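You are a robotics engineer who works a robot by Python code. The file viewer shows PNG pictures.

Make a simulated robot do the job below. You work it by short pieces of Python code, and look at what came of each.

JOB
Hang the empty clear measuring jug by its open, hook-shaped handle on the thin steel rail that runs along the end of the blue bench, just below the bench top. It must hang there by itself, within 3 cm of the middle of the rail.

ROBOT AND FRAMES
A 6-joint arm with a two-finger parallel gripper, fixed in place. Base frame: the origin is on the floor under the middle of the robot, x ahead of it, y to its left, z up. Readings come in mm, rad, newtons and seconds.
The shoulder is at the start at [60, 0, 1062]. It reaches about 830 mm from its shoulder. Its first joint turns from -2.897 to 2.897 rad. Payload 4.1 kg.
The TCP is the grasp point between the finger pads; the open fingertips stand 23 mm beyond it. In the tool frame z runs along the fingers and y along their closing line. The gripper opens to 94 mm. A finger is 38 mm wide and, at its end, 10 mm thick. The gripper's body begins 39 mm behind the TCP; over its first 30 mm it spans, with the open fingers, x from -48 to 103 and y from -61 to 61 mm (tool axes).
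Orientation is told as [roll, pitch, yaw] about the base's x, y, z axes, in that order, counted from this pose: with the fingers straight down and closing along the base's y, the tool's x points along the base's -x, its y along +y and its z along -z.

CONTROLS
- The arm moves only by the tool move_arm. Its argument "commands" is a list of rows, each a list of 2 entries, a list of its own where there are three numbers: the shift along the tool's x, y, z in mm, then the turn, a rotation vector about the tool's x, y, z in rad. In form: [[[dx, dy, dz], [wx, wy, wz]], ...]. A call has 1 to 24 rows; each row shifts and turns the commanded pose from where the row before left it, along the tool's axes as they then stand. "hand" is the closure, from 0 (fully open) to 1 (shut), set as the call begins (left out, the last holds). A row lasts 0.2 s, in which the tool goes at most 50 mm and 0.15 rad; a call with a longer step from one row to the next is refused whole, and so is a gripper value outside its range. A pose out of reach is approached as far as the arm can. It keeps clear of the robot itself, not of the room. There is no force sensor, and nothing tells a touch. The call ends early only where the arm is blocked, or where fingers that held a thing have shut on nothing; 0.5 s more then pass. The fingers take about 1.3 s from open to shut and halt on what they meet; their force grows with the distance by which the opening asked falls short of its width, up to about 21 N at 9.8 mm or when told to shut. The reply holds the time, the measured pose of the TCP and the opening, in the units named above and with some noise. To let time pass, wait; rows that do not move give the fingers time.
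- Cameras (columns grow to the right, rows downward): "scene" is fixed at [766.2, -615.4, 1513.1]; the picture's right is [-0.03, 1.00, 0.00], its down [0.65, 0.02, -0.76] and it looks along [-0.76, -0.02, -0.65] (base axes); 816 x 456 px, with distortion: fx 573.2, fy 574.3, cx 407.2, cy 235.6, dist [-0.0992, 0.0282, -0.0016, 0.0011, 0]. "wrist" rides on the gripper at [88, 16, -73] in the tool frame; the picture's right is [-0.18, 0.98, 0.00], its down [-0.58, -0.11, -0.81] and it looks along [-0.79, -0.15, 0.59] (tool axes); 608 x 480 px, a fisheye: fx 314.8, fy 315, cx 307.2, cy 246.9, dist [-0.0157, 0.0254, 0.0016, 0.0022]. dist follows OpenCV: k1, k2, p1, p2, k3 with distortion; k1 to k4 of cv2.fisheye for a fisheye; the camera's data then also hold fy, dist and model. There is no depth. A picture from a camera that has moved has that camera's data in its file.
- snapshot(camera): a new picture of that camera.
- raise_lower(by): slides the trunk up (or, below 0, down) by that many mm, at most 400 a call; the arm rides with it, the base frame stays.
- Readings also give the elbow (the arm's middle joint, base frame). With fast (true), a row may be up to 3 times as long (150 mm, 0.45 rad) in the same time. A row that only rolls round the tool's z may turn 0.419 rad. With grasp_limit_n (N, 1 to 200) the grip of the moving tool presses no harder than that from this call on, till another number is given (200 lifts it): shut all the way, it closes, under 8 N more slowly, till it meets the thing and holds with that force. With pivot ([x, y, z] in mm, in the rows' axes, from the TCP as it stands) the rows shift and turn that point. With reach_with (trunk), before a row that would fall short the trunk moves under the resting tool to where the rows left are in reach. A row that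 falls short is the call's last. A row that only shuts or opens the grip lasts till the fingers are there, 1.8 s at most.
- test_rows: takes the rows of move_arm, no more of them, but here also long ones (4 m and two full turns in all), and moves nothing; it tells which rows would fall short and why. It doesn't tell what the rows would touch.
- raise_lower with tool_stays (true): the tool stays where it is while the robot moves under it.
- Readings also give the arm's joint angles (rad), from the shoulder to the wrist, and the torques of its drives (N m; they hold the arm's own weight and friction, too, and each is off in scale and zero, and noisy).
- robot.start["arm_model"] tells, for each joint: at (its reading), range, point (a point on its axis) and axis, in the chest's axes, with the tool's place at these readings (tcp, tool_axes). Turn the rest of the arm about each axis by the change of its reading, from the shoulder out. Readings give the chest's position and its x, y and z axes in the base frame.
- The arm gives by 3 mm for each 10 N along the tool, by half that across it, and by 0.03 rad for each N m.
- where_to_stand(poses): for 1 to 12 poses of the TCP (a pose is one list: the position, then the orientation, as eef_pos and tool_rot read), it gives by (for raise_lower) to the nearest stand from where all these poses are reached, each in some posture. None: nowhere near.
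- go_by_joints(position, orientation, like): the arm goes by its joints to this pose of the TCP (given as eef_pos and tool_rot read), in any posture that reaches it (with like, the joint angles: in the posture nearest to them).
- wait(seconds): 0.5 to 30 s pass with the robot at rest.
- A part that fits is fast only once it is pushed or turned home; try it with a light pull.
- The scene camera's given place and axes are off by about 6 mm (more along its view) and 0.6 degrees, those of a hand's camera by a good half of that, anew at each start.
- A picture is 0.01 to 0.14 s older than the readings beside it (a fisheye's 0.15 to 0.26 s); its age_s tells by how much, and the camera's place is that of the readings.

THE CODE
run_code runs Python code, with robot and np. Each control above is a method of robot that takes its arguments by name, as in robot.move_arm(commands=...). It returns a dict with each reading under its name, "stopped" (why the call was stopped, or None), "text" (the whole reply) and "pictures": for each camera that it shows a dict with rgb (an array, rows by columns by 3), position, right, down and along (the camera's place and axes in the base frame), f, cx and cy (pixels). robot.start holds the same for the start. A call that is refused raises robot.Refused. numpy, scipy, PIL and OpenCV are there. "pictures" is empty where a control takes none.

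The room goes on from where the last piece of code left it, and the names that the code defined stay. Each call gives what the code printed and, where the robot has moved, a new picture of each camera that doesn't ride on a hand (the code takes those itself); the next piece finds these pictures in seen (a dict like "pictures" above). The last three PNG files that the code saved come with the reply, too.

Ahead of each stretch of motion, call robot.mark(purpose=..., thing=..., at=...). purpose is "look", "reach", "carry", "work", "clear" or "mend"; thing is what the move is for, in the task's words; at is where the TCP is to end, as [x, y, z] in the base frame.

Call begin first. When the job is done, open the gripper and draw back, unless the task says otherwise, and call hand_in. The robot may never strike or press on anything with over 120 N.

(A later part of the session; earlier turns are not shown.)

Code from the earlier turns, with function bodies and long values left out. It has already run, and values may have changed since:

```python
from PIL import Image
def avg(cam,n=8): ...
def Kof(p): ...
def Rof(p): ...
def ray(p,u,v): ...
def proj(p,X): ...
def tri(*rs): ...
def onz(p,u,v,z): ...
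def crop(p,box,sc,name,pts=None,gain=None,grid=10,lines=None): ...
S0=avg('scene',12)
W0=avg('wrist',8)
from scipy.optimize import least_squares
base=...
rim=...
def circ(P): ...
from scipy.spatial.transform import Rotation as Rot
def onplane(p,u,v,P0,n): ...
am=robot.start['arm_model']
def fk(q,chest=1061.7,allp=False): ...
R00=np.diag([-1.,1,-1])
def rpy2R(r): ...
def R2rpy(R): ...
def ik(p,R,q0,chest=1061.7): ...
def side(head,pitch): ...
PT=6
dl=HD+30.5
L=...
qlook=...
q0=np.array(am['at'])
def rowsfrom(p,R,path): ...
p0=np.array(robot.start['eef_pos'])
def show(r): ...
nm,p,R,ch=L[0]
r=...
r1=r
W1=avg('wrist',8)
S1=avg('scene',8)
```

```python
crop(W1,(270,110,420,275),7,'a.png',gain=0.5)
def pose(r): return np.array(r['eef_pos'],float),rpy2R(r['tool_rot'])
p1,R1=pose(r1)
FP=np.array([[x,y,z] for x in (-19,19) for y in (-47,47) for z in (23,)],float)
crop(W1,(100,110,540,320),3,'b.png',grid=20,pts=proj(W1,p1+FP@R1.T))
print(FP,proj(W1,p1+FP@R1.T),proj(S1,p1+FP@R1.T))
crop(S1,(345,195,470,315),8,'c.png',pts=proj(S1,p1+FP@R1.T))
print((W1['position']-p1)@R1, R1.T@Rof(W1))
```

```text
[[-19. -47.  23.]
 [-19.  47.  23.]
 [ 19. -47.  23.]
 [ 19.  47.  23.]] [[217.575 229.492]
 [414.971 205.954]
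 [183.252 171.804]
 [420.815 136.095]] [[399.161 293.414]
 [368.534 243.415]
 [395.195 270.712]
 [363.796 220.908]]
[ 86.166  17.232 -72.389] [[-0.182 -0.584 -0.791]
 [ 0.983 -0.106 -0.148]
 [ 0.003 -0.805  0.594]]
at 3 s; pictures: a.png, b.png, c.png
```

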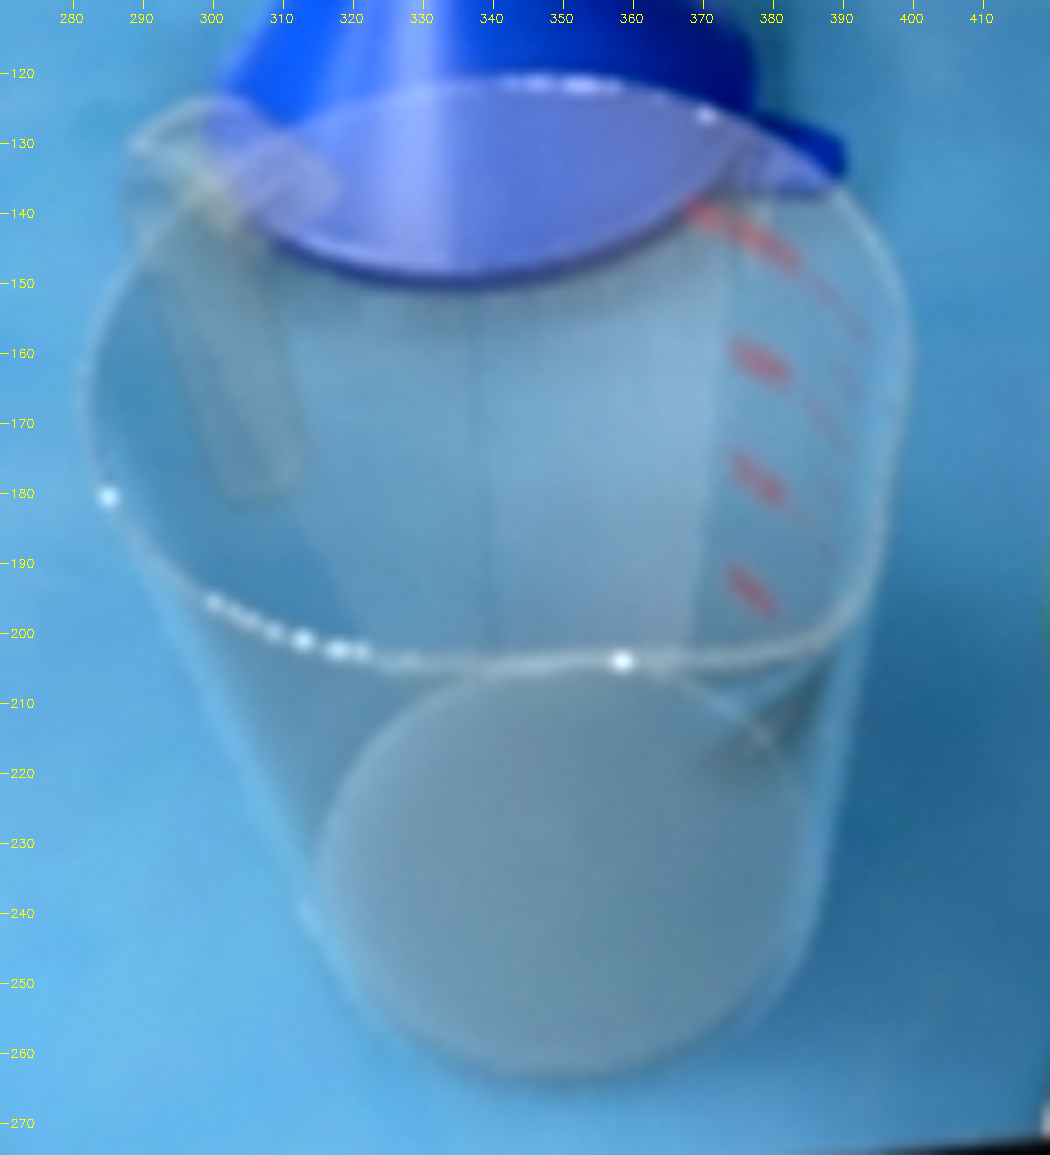

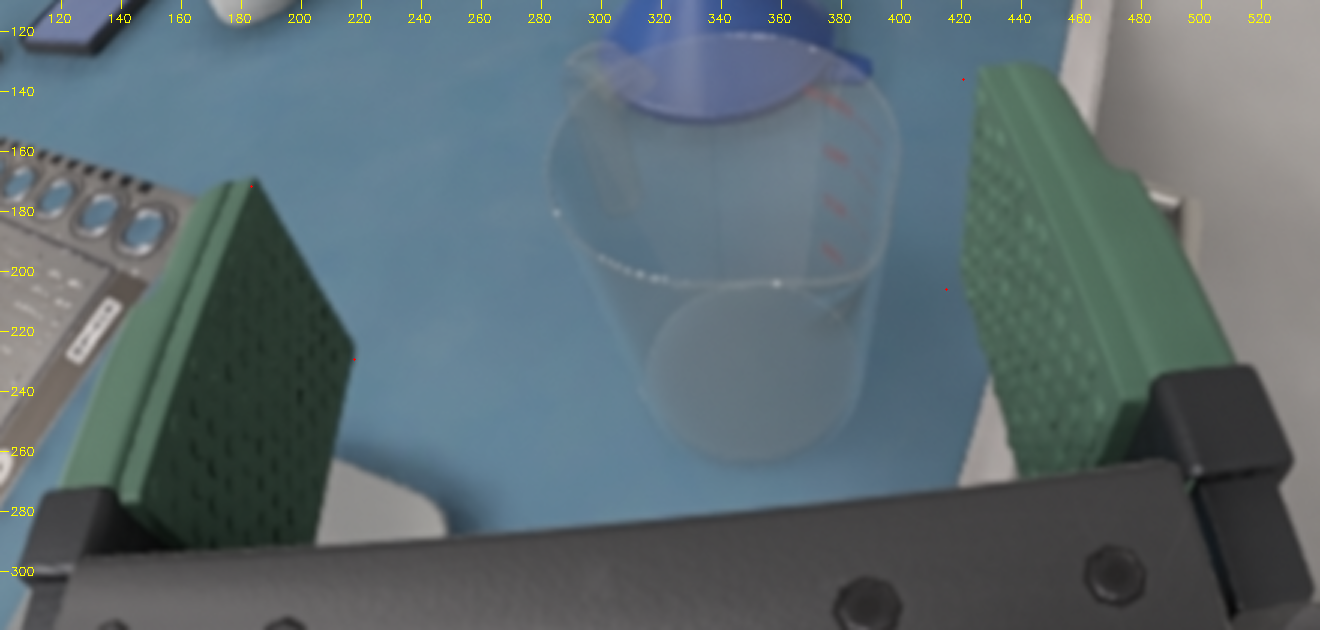

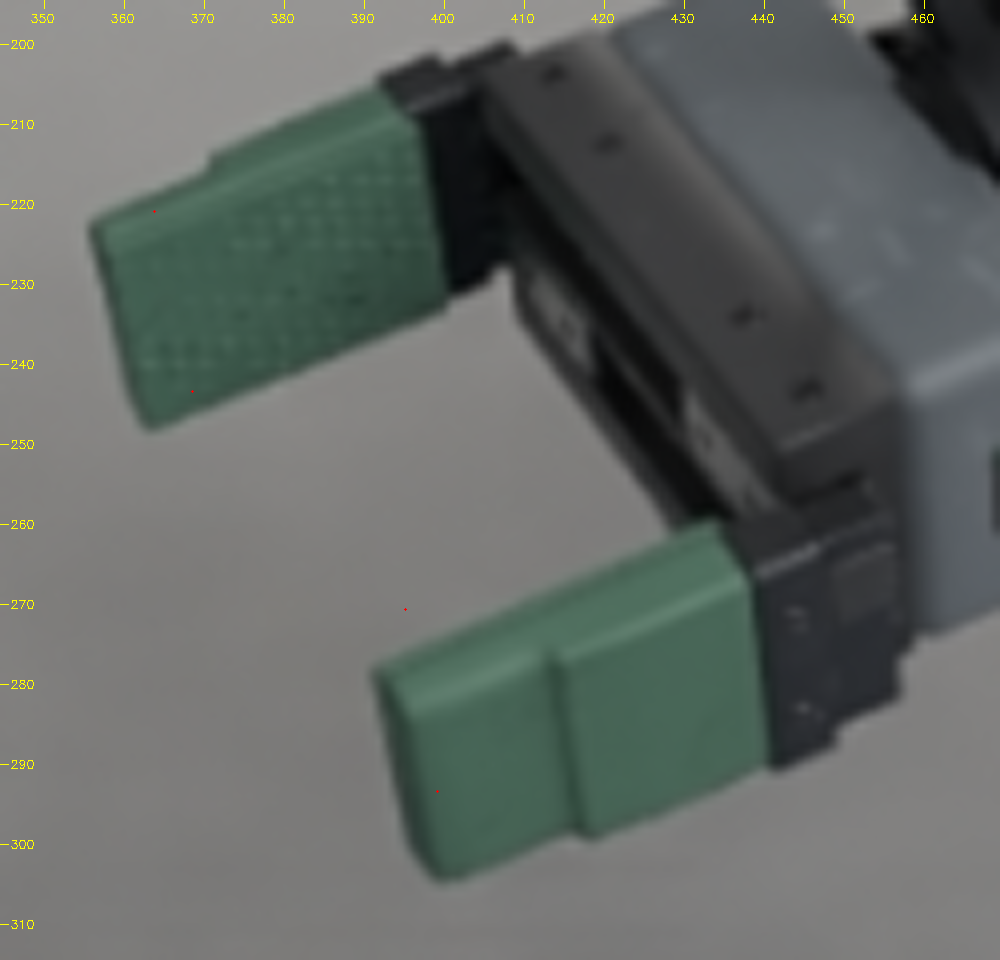

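```python
def state(n=6):
    rs=[robot.snapshot(camera='wrist') for i in range(n)]
    return rs
rs=state(4)
for x in rs: print(x.get('eef_pos'),x.get('tool_rot'),x['pictures']['wrist']['position'],x.get('joint angles'))
print(W1['position'],fk(r1['joint angles'])[0])
r=robot.raise_lower(by=-110); show(r); r2=r
W2=avg('wrist',8); S2=avg('scene',8)
crop(W2,(0,0,608,480),2,'a.png',grid=40)
crop(W2,(215,0,455,215),5,'b.png',gain=.5)
crop(S2,(350,250,480,380),8,'c.png')
```

```text
None None [ 222.6 -592.2 1153.8] None
None None [ 222.6 -592.2 1153.8] None
None None [ 222.6 -592.2 1153.8] None
None None [ 222.6 -592.2 1153.8] None
[ 222.6 -592.2 1153.8] [ 263.829 -640.215 1058.299]
{'stopped': None, 't': 4.7, 'eef_pos': [263.1, -640.3, 951.0], 'tool_rot': [0.033, 1.468, 2.065], 'gripper_width': 93.9, 'joint angles': [1.316, 0.688, 0.0, 1.627, -0.333, -0.667, -2.901], 'joint torques': [-0.77, -18.85, 0.1, -7.32, 0.38, -1.29, -0.11], 'chest position': [-0.2, -0.2, 951.5]}
at 5 s; pictures: scene, a.png, b.png, c.png
```

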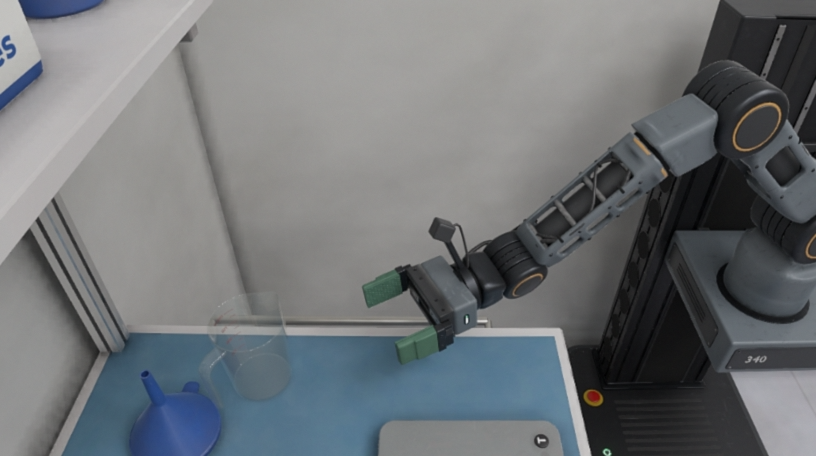

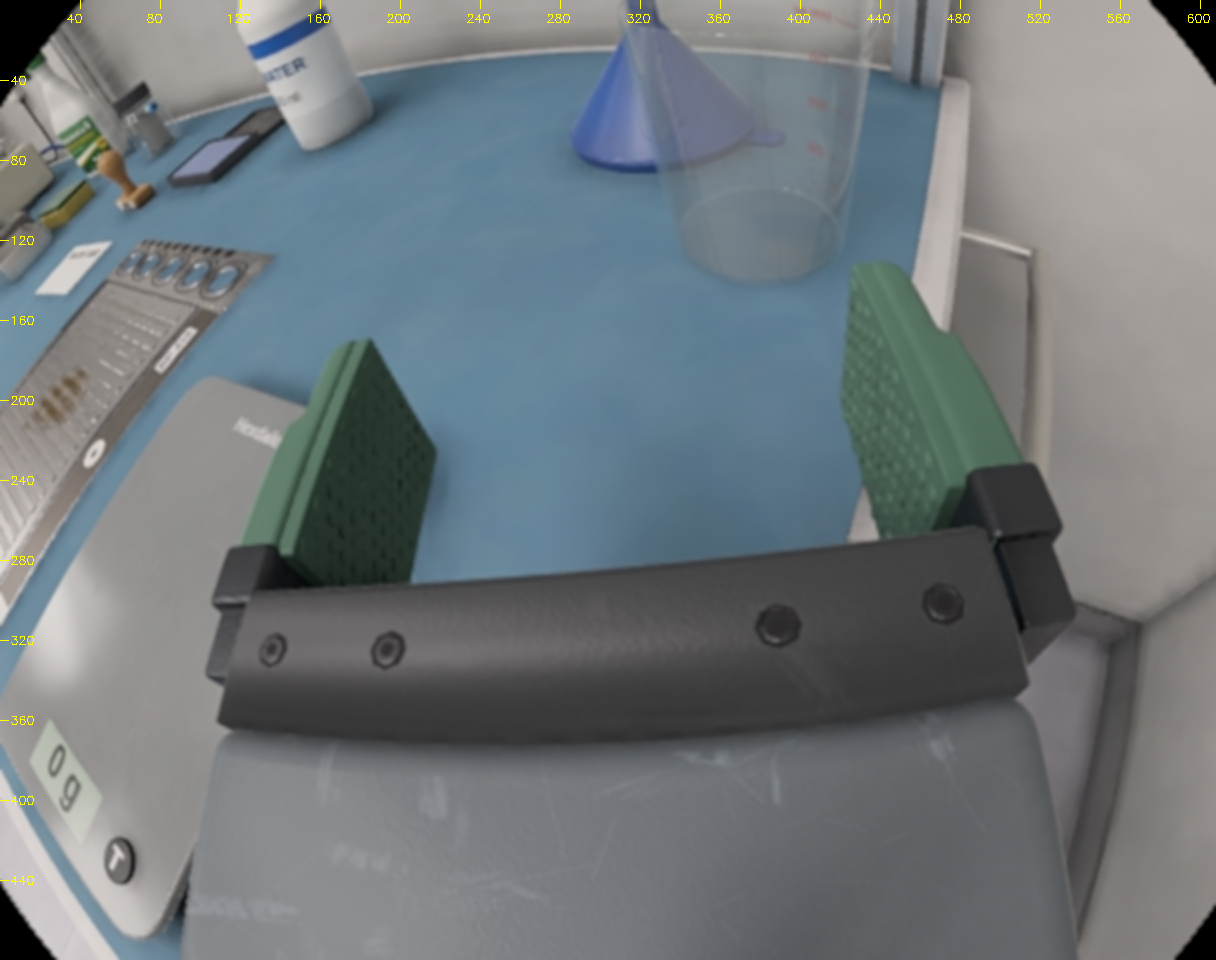

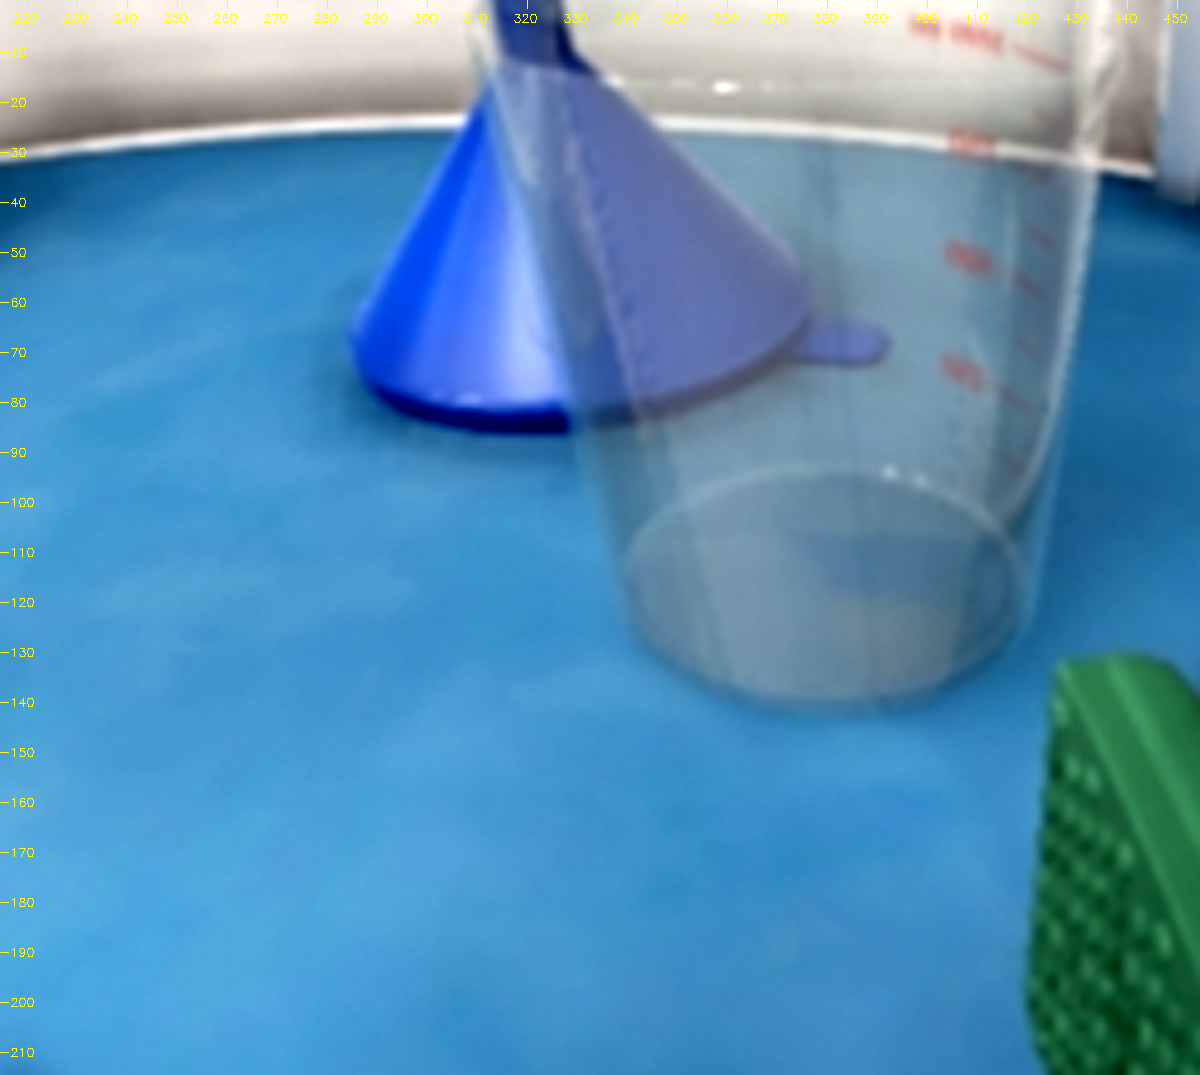

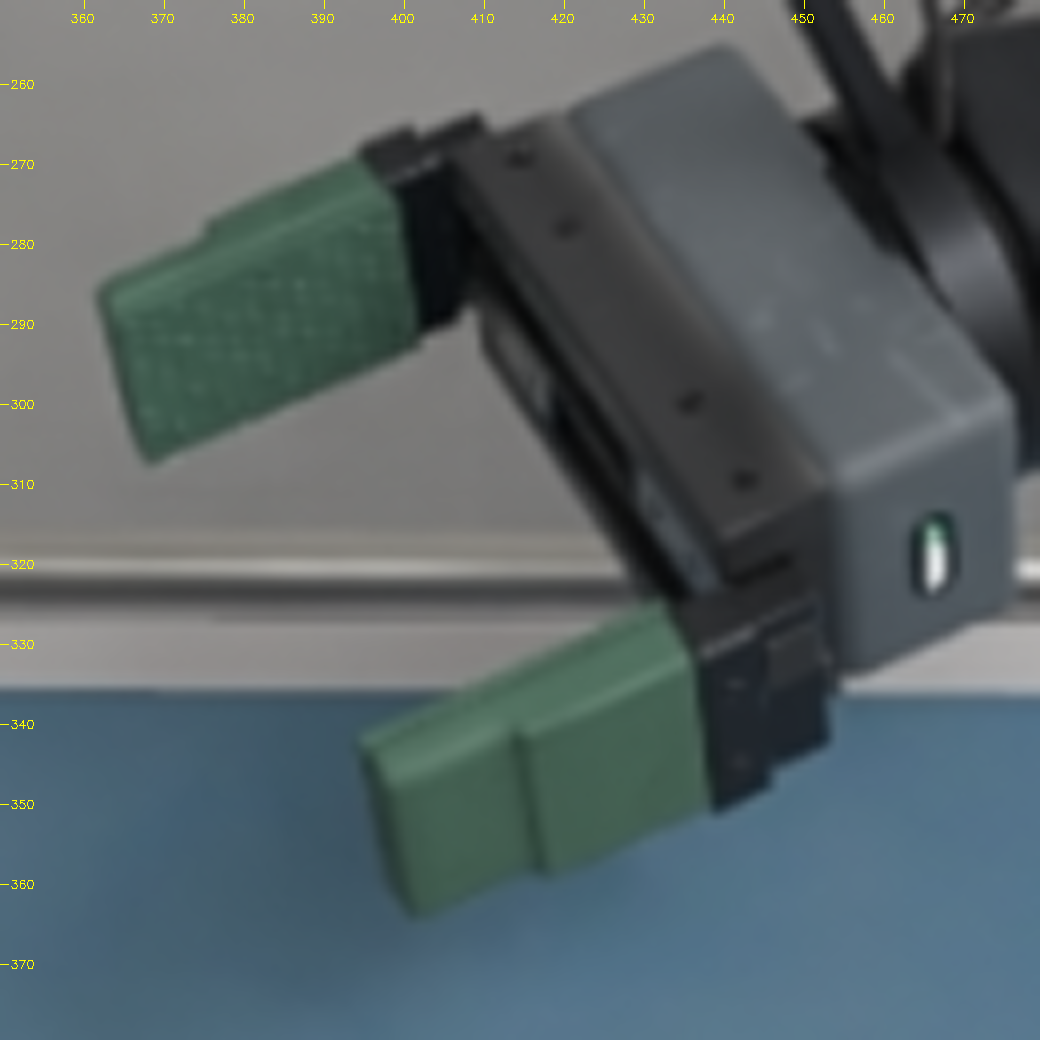

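```python
print(r2['text'])
S2b=avg('scene',12); W2b=avg('wrist',8)
d=np.abs(S2b['rgb']-S1['rgb']).mean(2); d2=np.abs(S2b['rgb']-S2['rgb']).mean(2)
Image.fromarray(np.clip(np.vstack([d,d2])*10,0,255).astype(np.uint8)).save('a.png')
crop(S2b,(185,280,305,420),8,'b.png',gain=.5)
crop(W2b,(290,0,450,155),7,'c.png',gain=.5)
print(onz(S2b,261,376,857))
```

```text
t: 4.7
eef_pos: [263.1, -640.3, 951.0]
tool_rot: [0.033, 1.468, 2.065]
gripper_width: 93.9
joint angles: [1.316, 0.688, 0.0, 1.627, -0.333, -0.667, -2.901]
joint torques: [-0.77, -18.85, 0.1, -7.32, 0.38, -1.29, -0.11]
elbow: [117.0, -220.9, 1170.2]
trunk travel left (down, up): [-382.0, 208.0]
chest position: [-0.2, -0.2, 951.5]
chest axes: [[1.0, 0.0, 0.0], [0.0, 1.0, 0.0001], [0.0, -0.0001, 1.0]]
[ 308.152 -830.957  857.   ]
at 5 s; pictures: a.png, b.png, c.png
```

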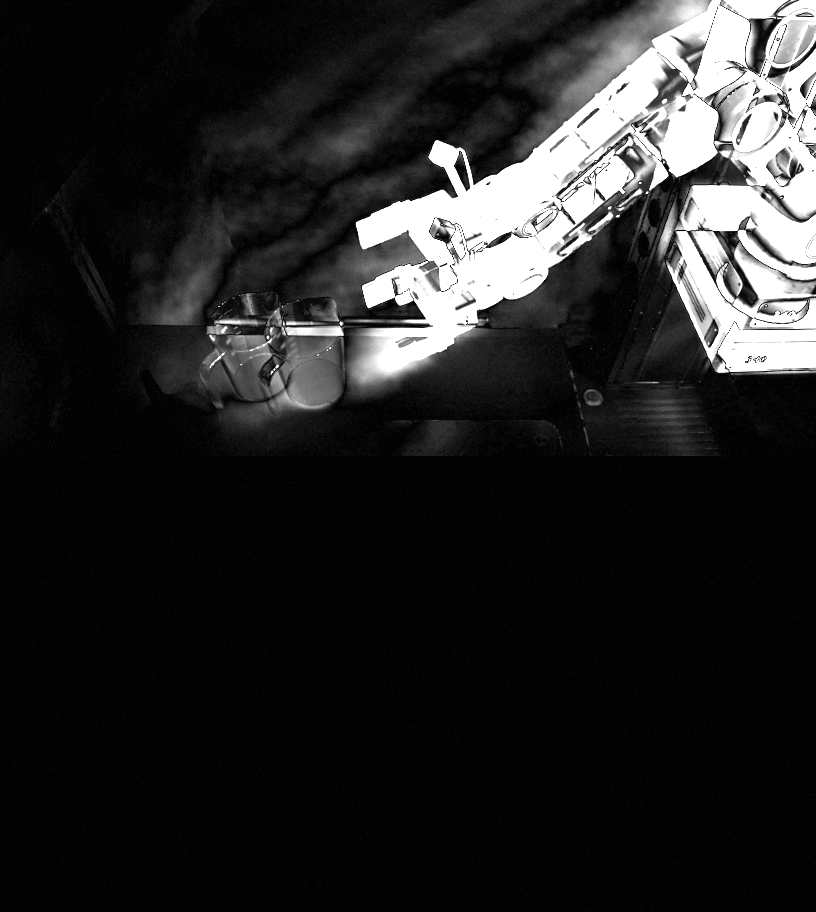

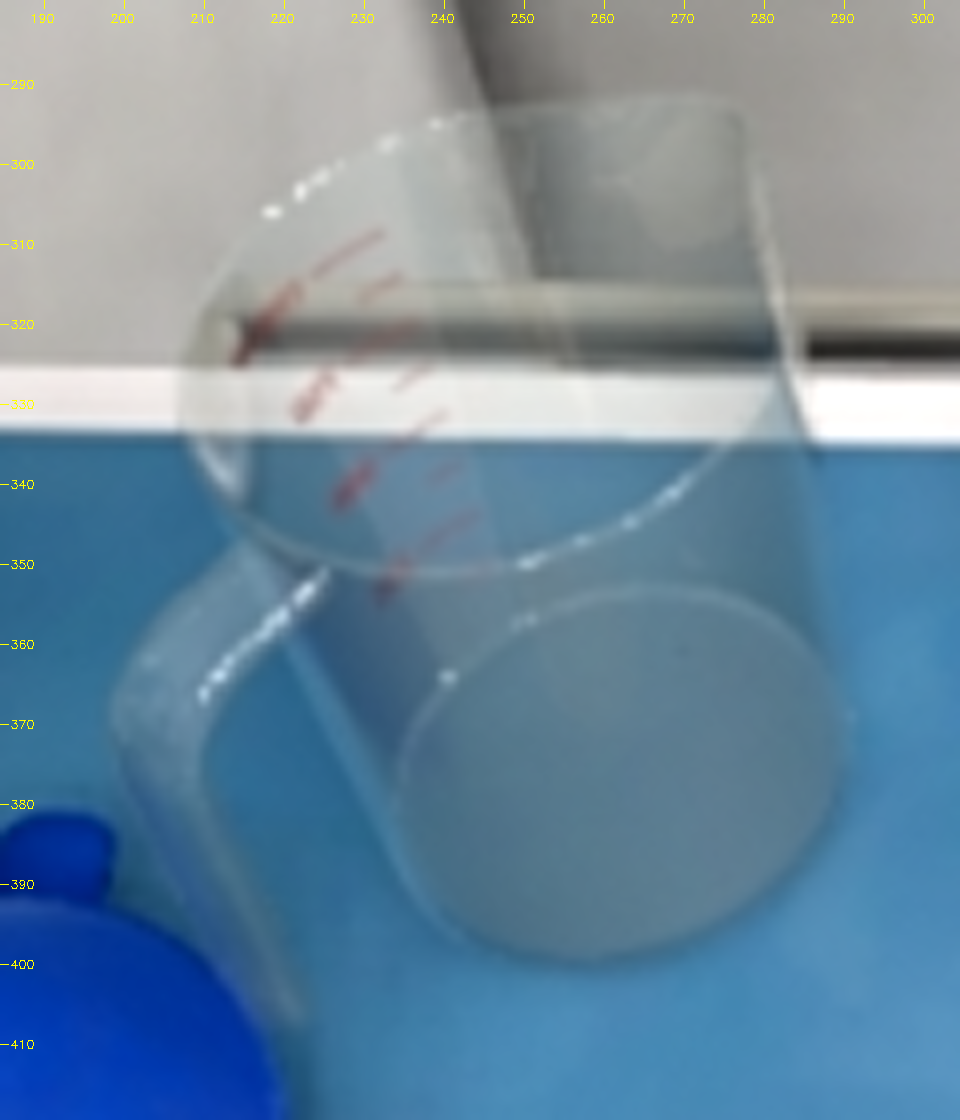

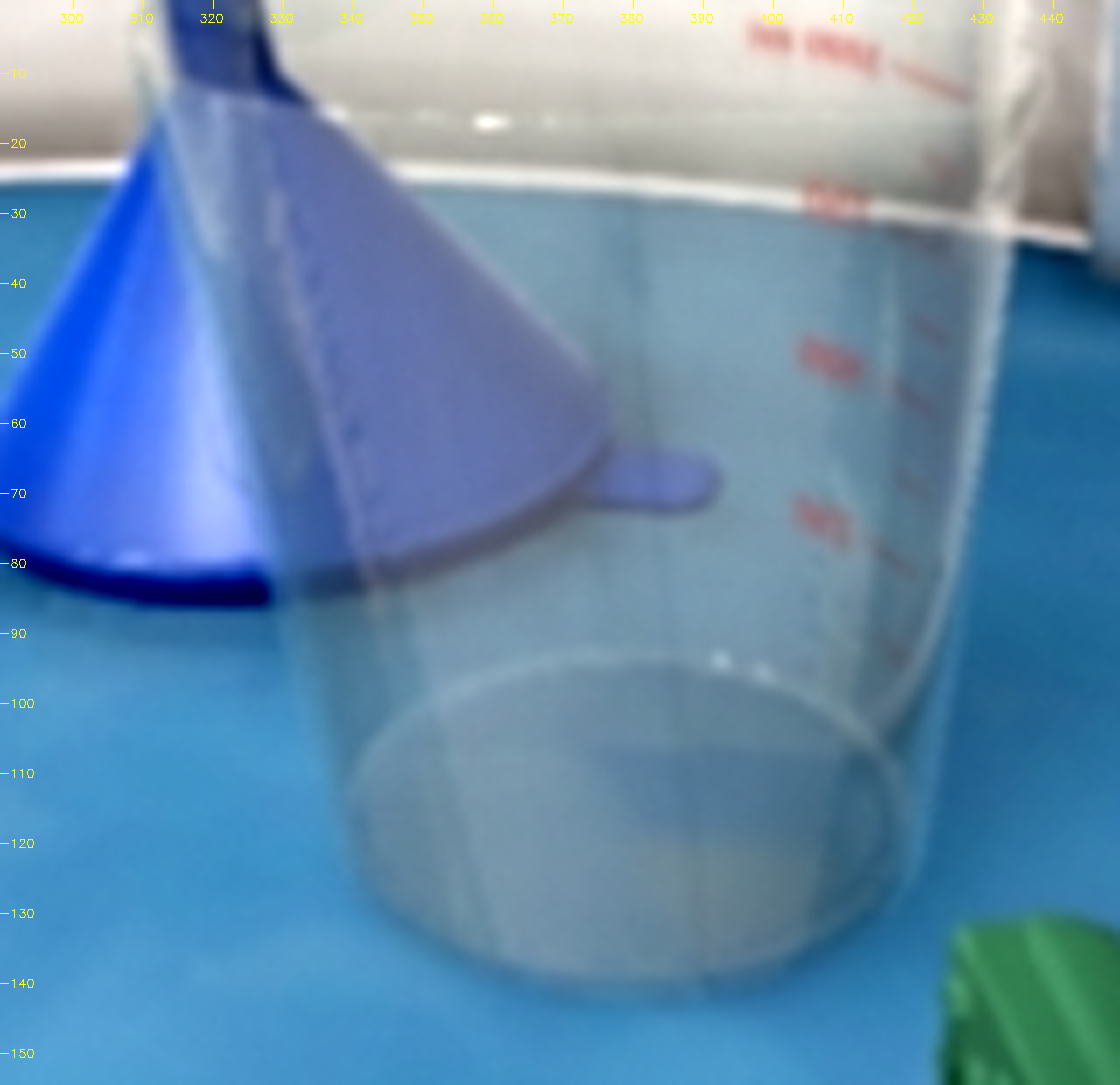

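```python
def multi(items,name,sc=8,half=18):
    ims=[]
    for p,u,v in items:
        h,w=p['rgb'].shape[:2]; x0=int(np.clip(u-half,0,w-2*half)); y0=int(np.clip(v-half,0,h-2*half))
        crop(p,(x0,y0,x0+2*half,y0+2*half),sc,'/tmp/t.png',pts=[(u,v)],gain=.5); ims.append(np.array(Image.open('/tmp/t.png')))
    while len(ims)%5: ims.append(ims[0]*0)
    Image.fromarray(np.vstack([np.hstack(ims[i:i+5]) for i in range(0,len(ims),5)])).save(name)
multi([(W2,136,324.5),(W2,193.5,324.5),(W2,389,312),(W2,471,301.5),(W2,59.5,430),(S2,541,440.5),(S2,145,374),(W1,326,50),(W1,493.5,177),(W2,517,126),(W2,184.5,169),(W2,218,226),(W2,426,132),(W2,420.5,199),(S2,212,318.5),(S0,593.5,397),(S0,606.5,452),(W0,382,5),(W0,386,55.5),(W0,250,231.5)],'a.png')
crop(W2b,(420,20,560,280),4,'b.png',gain=.5)
```

```text
at 5 s; pictures: t.png, a.png, b.png
```

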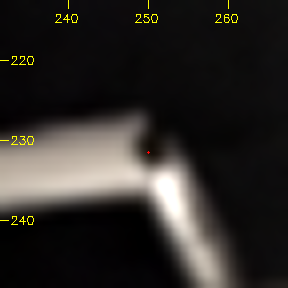

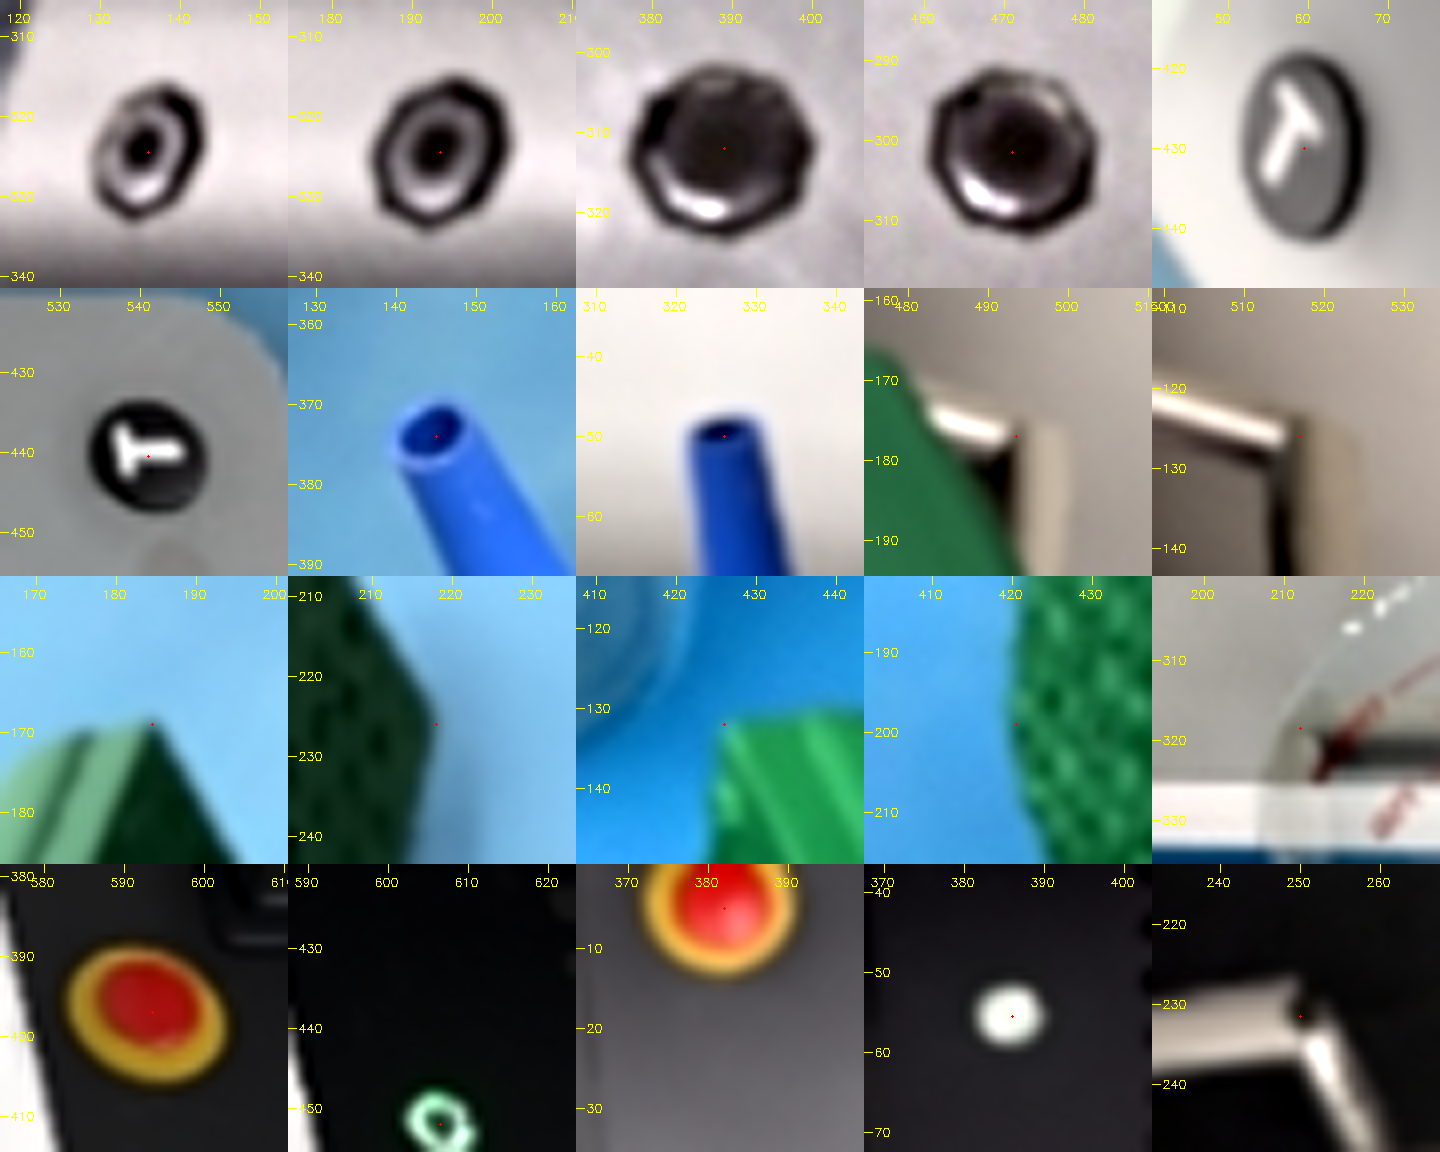

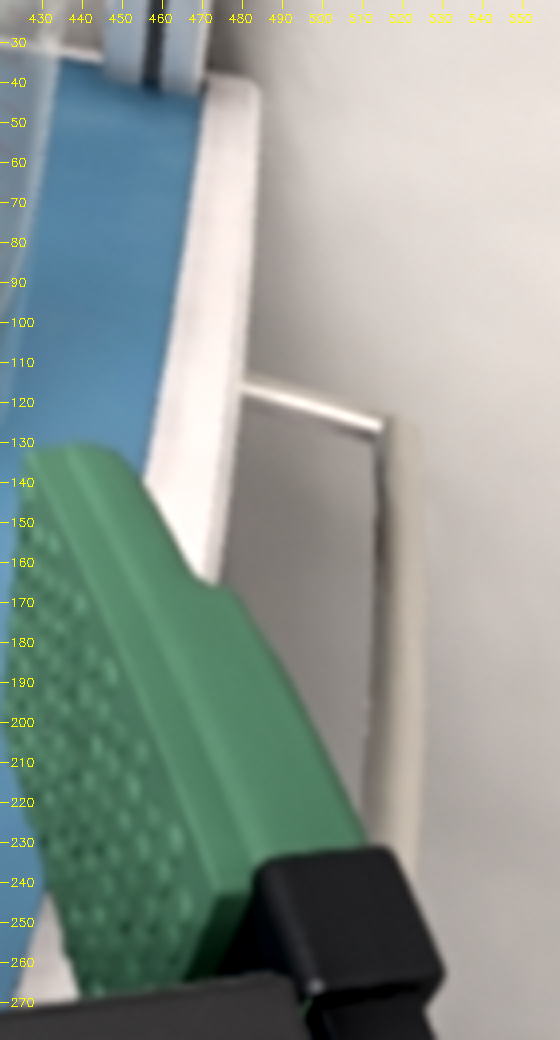

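```python
Rm=Rot.from_matrix(np.array(am['tool_axes'])@Rof(W0)).as_matrix(); tm=np.array([87.6,15.6,-73])
def toolpose(W):
    R=Rot.from_matrix(Rof(W)@Rm.T).as_matrix(); return W['position']-R@tm,R
def corr(p,c):
    q=dict(p); R=Rof(p); q['position']=p['position']+R@c[:3]; R=R@Rot.from_rotvec(c[3:]/1000).as_matrix()
    q['right'],q['down'],q['along']=R.T; return q
Ws=[W0,W1,W2]
par=dict(cs=np.zeros(6),cw=np.zeros(6),ra=[142,-501],rb=[147,-963],rz=[791],rr=[6],mat=[222,-415],maty=[0.],zb=[855],es=[-75,-161,250],led=[78,-160,247],T=[400,-470,875],fun=[390,-920,950],
 scr=[28,-48,36,22],fin=[19,47,23],A=[314,-750],B=[308,-826],jug=[39,47,118])
rimA_S=rim; baseA_S=base
rimA_W=[(285,180.5),(282.5,166),(286,152),(296,138.5),(325,123.5),(350,121.5),(370.5,126),(389,137),(398,152),(300,195.7),(313,201),(321,202.7),(335,204.5)]
baseA_W=[(315,236),(319,222),(331,209.5),(378.5,214.5),(385,231),(381,246),(368,259),(350,263),(332,259.5),(319,248)]
rimB_S=[(218.5,306),(222,303.3),(233,297.4),(239,295),(210,316),(207.5,329),(213.5,342.5),(225,349),(238,351.3),(250.5,349.8),(263.3,344.7),(269,341),(279,331)]
baseB_S=[(240.5,364),(250,357.3),(266,352.7),(281,357),(289,366),(289.5,378),(283,389),(271,397),(258,399.5),(245,396.5),(236,387),(234.5,377)]
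baseB_W=[(339.3,116),(346,104),(362,95.5),(378,93),(392.5,94),(399,95.5),(412,103),(419,116),(414,128),(400,137),(382,140),(360,137),(345,128)]
rimB_W=[(337.5,15.7),(359.5,17),(325,13.3)]
def resid(P):
    S=corr(S0,P['cs']); W=[corr(w,P['cw']) for w in Ws]; TP=[toolpose(w) for w in Ws]; o=[]
    o+=list(P['cs']/[5,5,9,8,8,8])+list(P['cw']/[3,3,4,5,5,5])
    def ob(p,X,uv,s=.7): o.extend((proj(p,X)[0]-uv)/s)
    ra=np.r_[P['ra'],P['rz']]; rb=np.r_[P['rb'],P['rz']]; zb=P['zb'][0]
    ob(S,ra,(487.5,320)); ob(W[0],ra,(250,231.5)); ob(S,rb,(212,318.5),1); ob(W[0],rb,(76,256),1); ob(W[1],rb,(495,178),1.2); ob(W[2],rb,(519,127),1.2)
    def ld(p,uv,a,b):
        c,d=ray(p,*uv); n=np.cross(d,b-a); return abs((a-c)@n)/np.linalg.norm(n)
    for p,uv in [(W[2],(513,160)),(W[2],(526,160)),(W[2],(510,220)),(W[2],(525,220)),(W[0],(230,229.6)),(W[0],(230,239)),(W[0],(120,246.2)),(W[0],(120,253.3)),(S,(400,324.3))]: o.append((ld(p,uv,ra,rb)-P['rr'][0])/.8)
    m=np.r_[P['mat'],zb]; ob(S,m,(553.7,335.7)); ob(W[0],m,(307.5,281))
    for p,uv in [(S,(135,332.4)),(S,(300,335)),(S,(450,336.3)),(W[2],(470,50)),(W[2],(462.5,100)),(W[2],(456,135)),(W[0],(210,289)),(W[0],(95,295.5))]:
        X=onz(p,*uv,zb); o.append((X[0]-m[0]-P['maty'][0]/1000*(X[1]-m[1]))/1.5)
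    ob(S,P['es'],(593.2,396));ob(W[0],P['es'],(382,4.5));ob(S,P['led'],(606.3,451.7));ob(W[0],P['led'],(385.6,55.5))
    ob(S,P['T'],(540.8,439.6));ob(W[2],P['T'],(58,429.7));ob(S,P['fun'],(144.5,373.5));ob(W[1],P['fun'],(325.7,49.7))
    sx,sz,s1,s2=P['scr']
    for y,w,a,b in [(-s1,(136,324.5),(445.5,243),(442.7,309.5)),(-s2,(193.5,324.5),(437.5,233.7),(435.8,299.8)),(s2,(388.7,312),(420.5,212.3),(420.5,277.8)),(s1,(471,301.5),(413.7,203.6),(414.5,269.3))]:
        X=np.array([sx,y,sz]); ob(W[2],TP[2][0]+TP[2][1]@X,w); ob(S,TP[1][0]+TP[1][1]@X,a,.5); ob(S,TP[2][0]+TP[2][1]@X,b,.5)
    f=P['fin']; o+=list((f-[19,47,23])/[.7,1,.7])
    for sg,w in [((1,-1,1),(184.5,168.5)),((-1,-1,1),(218,225)),((1,1,1),(426,131.5)),((-1,1,1),(419.5,200))]: ob(W[2],TP[2][0]+TP[2][1]@(f*sg),w,1.2)
    for i,sg,w in [(1,(-1,1,1),(363,248.5)),(1,(1,-1,1),(391,278)),(2,(-1,1,1),(368,307.7)),(2,(1,-1,1),(394.3,341.7)),(0,(-1,-1,1),(546,104.3)),(0,(-1,1,1),(600.5,104.8)),(0,(1,1,1),(595.7,95))]: ob(S,TP[i][0]+TP[i][1]@(f*sg),w,.8)
    r0,r1_,h=P['jug']
    for p,pts,c,z,r in [(S,rimA_S,'A',h,r1_),(S,baseA_S,'A',2,r0),(W[1],rimA_W,'A',h,r1_),(W[1],baseA_W,'A',2,r0),(S,rimB_S,'B',h,r1_),(S,baseB_S,'B',2,r0),(W[2],baseB_W,'B',2,r0),(W[2],rimB_W,'B',h,r1_)]:
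        for uv in pts: o.append((np.linalg.norm(onz(p,*uv,zb+z)[:2]-P[c])-r)/1.)
    return np.array(o)
def solve(par,fn):
    ks=list(par); ns=np.cumsum([0]+[len(par[k]) for k in ks]); un=lambda x:{k:x[ns[i]:ns[i+1]] for i,k in enumerate(ks)}
    r=least_squares(lambda x:fn(un(x)),np.concatenate([np.array(par[k],float) for k in ks]),loss='soft_l1',f_scale=2)
    sd=un(np.sqrt(np.diag(np.linalg.pinv(r.jac.T@r.jac)))); P=un(r.x)
    for k in ks: print(k,P[k].round(1),sd[k].round(1))
    print('rms',np.sqrt(np.mean(r.fun**2)),np.abs(r.fun).max()); return P
PB=solve(par,resid)
Sc=corr(S2b,PB['cs']); Wc=[corr(w,PB['cw']) for w in Ws]
def sil(p,uv,c):
    o,d=ray(p,*uv); t=((c-o[:2])@d[:2])/(d[:2]@d[:2]); X=o+t*d; return round(float(X[2]-PB['zb'][0]),1),round(float(np.linalg.norm(X[:2]-c)),1)
print([sil(Wc[2],uv,PB['B']) for uv in [(313,16),(319,40),(328.3,80),(333,100),(338,120),(434.5,35),(430,60),(427,85),(423.5,110)]])
print([sil(Wc[1],uv,PB['A']) for uv in [(290,195),(300,215),(312.5,240),(392,210),(387.5,238)]])
print(np.linalg.norm(PB['B']-[60,0]))
```

```text
cs [ 0.5 -3.7 13.   3.1  6.3 17.2] [1.6 1.4 1.7 1.9 1.9 1.1]
cw [ 0.9  1.8  1.2 -2.5 -1.8 -1.1] [0.2 0.6 0.6 1.5 1.3 1.4]
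ra [ 139.2 -499.6] [0.8 1. ]
rb [ 139.9 -951.3] [0.8 1.8]
rz [801.2] [0.8]
rr [7.7] [0.3]
mat [ 220.9 -415.7] [1.  0.9]
maty [-0.1] [2.7]
zb [860.] [0.6]
es [ -74.8 -165.   260.6] [1.9 1.9 4.2]
led [  78.  -165.7  256.9] [1.9 1.8 4. ]
T [ 397.7 -464.7  880.2] [0.9 0.8 1. ]
fun [ 385.2 -918.9  985.8] [0.9 1.4 1.2]
scr [ 26.2 -48.3  39.5  21.7] [0.5 0.7 0.3 0.2]
fin [18.6 47.9 22.8] [0.3 0.3 0.6]
A [ 304.3 -752.1] [0.5 0.7]
B [ 294.5 -825.1] [0.5 0.9]
jug [ 38.2  46.9 115.3] [0.2 0.2 0.4]
rms 0.6723217417762464 2.297629721437365
[(105.8, 44.4), (84.6, 43.4), (45.5, 41.7), (23.8, 40.5), (-0.1, 38.7), (87.2, 46.7), (64.4, 44.3), (39.8, 43.2), (12.6, 41.9)]
[(92.9, 47.5), (61.2, 45.2), (12.0, 41.5), (49.5, 42.9), (-3.3, 40.4)]
857.7972565834996
at 5 s; pictures: none, as the robot has not moved
```

```python
zb=860.; B=np.r_[PB['B'],zb]
def hp(R): return np.degrees([np.arctan2(R[1,2],R[0,2]),-np.arcsin(R[2,2]),np.arcsin(R[2,1])]).round(2)
pc,Rc=toolpose(W2); print(pc,hp(Rc),L[1][1])
def uv_(h): return np.array([np.cos(np.radians(h)),np.sin(np.radians(h)),0])
print('spout',[np.degrees(np.arctan2(*(c-onz(p,*q,zb+115)[:2])[::-1])) for p,q,c in [(Sc,(275.5,292.7),PB['B']),(Sc,(331,298.5),PB['A']),(Wc[1],(389,198.5),PB['A'])]])
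tip=tri(ray(Sc,275,413.5),ray(Wc[1],307.5,180)); d=tip[0]-np.r_[PB['A'],zb]; print('handle tip A',tip,np.hypot(*d[:2]),d[2],np.degrees(np.arctan2(d[1],d[0])))
HD=-68
def line(pa,Ra,pb,Rb,ss):
    w=Rot.from_matrix(Ra.T@Rb).as_rotvec(); return [(pa+(pb-pa)*s,Ra@Rot.from_rotvec(w*s).as_matrix()) for s in ss]
def ease(n): t=np.arange(1,n+1)/n; return .5*t+.5*(t*t*(3-2*t))
pre=B-80*uv_(HD)+[0,0,52]; Rg=side(HD,PT)
for back in (38,35,33,32,31,30):
    g=B-back*uv_(HD)+[0,0,50]
    path=line(pc,Rc,pre,Rg,ease(7))+line(pre,Rg,g,Rg,ease(8))
    q=np.array(r2['joint angles']); qs=[]
    for p,R in path: q,e=ik(p,R,q,951.5); qs.append(q)
    print(back,g.round(1),q,round(e,1),robot.test_rows(commands=rowsfrom(pc,Rc,path))['text'])
    if back==33: print(np.array(qs))
```

```text
[ 263.908 -640.75   950.556] [-63.59   5.96   0.16] [ 264.237 -639.805  950.   ]
spout [np.float64(-30.50865745962807), np.float64(-30.477062199274954), np.float64(-29.62349350319954)]
handle tip A (array([ 369.1, -789.7,  886.2]), [0.6, 0.6]) 74.9279131332976 26.200000000000045 -30.13440521407312
38 [ 280.3 -789.9  910. ] [ 1.328  1.334  0.     0.525 -0.661 -0.23  -2.508] 0.0 every row is in reach
35 [ 281.4 -792.7  910. ] [ 1.327  1.369  0.     0.457 -0.756 -0.204 -2.411] 0.0 every row is in reach
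33 [ 282.2 -794.5  910. ] [ 1.327  1.4    0.     0.397 -0.86  -0.184 -2.305] 0.0 every row is in reach
[[ 1.317  0.722  0.     1.576 -0.334 -0.648 -2.895]
 [ 1.321  0.772  0.     1.502 -0.332 -0.624 -2.891]
 [ 1.325  0.834  0.     1.408 -0.332 -0.591 -2.884]
 [ 1.329  0.903  0.     1.301 -0.334 -0.553 -2.873]
 [ 1.333  0.972  0.     1.19  -0.341 -0.51  -2.86 ]
 [ 1.336  1.036  0.     1.084 -0.35  -0.469 -2.843]
 [ 1.338  1.084  0.     1.003 -0.362 -0.436 -2.827]
 [ 1.337  1.101  0.     0.971 -0.372 -0.421 -2.816]
 [ 1.335  1.126  0.     0.923 -0.388 -0.4   -2.797]
 [ 1.334  1.159  0.     0.861 -0.412 -0.372 -2.77 ]
 [ 1.332  1.197  0.     0.787 -0.448 -0.339 -2.731]
 [ 1.33   1.242  0.     0.701 -0.499 -0.302 -2.676]
 [ 1.329  1.291  0.     0.606 -0.575 -0.262 -2.597]
 [ 1.328  1.345  0.     0.503 -0.69  -0.221 -2.478]
 [ 1.327  1.4    0.     0.397 -0.86  -0.184 -2.305]]
32 [ 282.6 -795.4  910. ] [ 1.326  1.42   0.     0.358 -0.942 -0.172 -2.222] 0.0 every row is in reach
31 [ 282.9 -796.4  910. ] [ 1.326  1.45   0.     0.302 -1.08  -0.158 -2.081] 0.0 every row is in reach
30 [ 283.3 -797.3  910. ] [ 1.326  1.49   0.     0.223 -1.312 -0.143 -1.847] 0.5 every row is in reach
at 5 s; pictures: scene
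```

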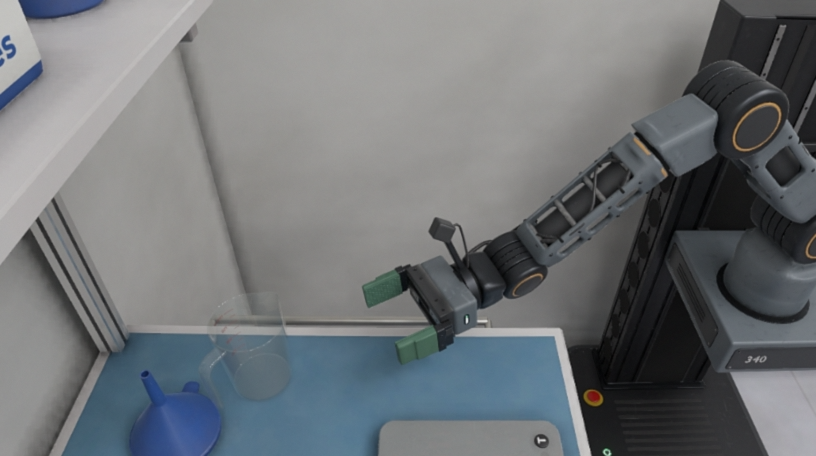

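```python
cmd=[L[1][1].copy(),L[1][2].copy()]
def go(path,**k):
    r=robot.move_arm(commands=rowsfrom(cmd[0],cmd[1],path),**k); cmd[0],cmd[1]=np.array(path[-1][0],float),path[-1][1]; show(r); return r
g=B-32*uv_(HD)+[0,0,50]
robot.mark(purpose='reach',thing='clear measuring jug',at=[float(x) for x in g.round()])
pre=B-70*uv_(HD)+[0,0,52]
r=go(line(cmd[0],cmd[1],pre,Rg,ease(7)))
W3=avg('wrist',8); S3=corr(avg('scene',8),PB['cs']); W3c=corr(W3,PB['cw']); p3,R3=toolpose(W3); print(p3,hp(R3),cmd[0])
def jugpts():
    a=np.radians(np.arange(0,360,8)); P=[np.c_[38.2*np.cos(a),38.2*np.sin(a),a*0+2],np.c_[46.9*np.cos(a),46.9*np.sin(a),a*0+115.3]]
    P.append(np.array([[x,y,z] for x,z in [(48,107),(56,108),(64,107),(72,102),(76,92),(76,70),(75,45),(75,26)] for y in(-8,8)])); return np.vstack(P)
JP=jugpts(); Rz=lambda d:Rot.from_rotvec([0,0,np.radians(d)]).as_matrix()
X=B+JP@Rz(-30.3).T
crop(W3c,(150,0,500,300),4,'a.png',pts=proj(W3c,X),grid=20)
crop(S3,(170,230,470,430),5,'b.png',pts=proj(S3,X),grid=20)
```

```text
{'stopped': None, 't': 6.4, 'eef_pos': [268.2, -759.9, 912.4], 'tool_rot': [0.031, 1.461, 1.989], 'gripper_width': 93.9, 'joint angles': [1.339, 1.127, 0.0, 0.916, -0.412, -0.393, -2.779], 'joint torques': [-1.27, -24.5, 0.11, -8.26, 0.34, -1.25, -0.09], 'chest position': [-0.2, -0.4, 951.5]}
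[ 267.335 -760.889  911.943] [-67.81   6.34   0.11] [ 268.327 -760.205  912.   ]
at 6 s; pictures: scene, a.png, b.png
```

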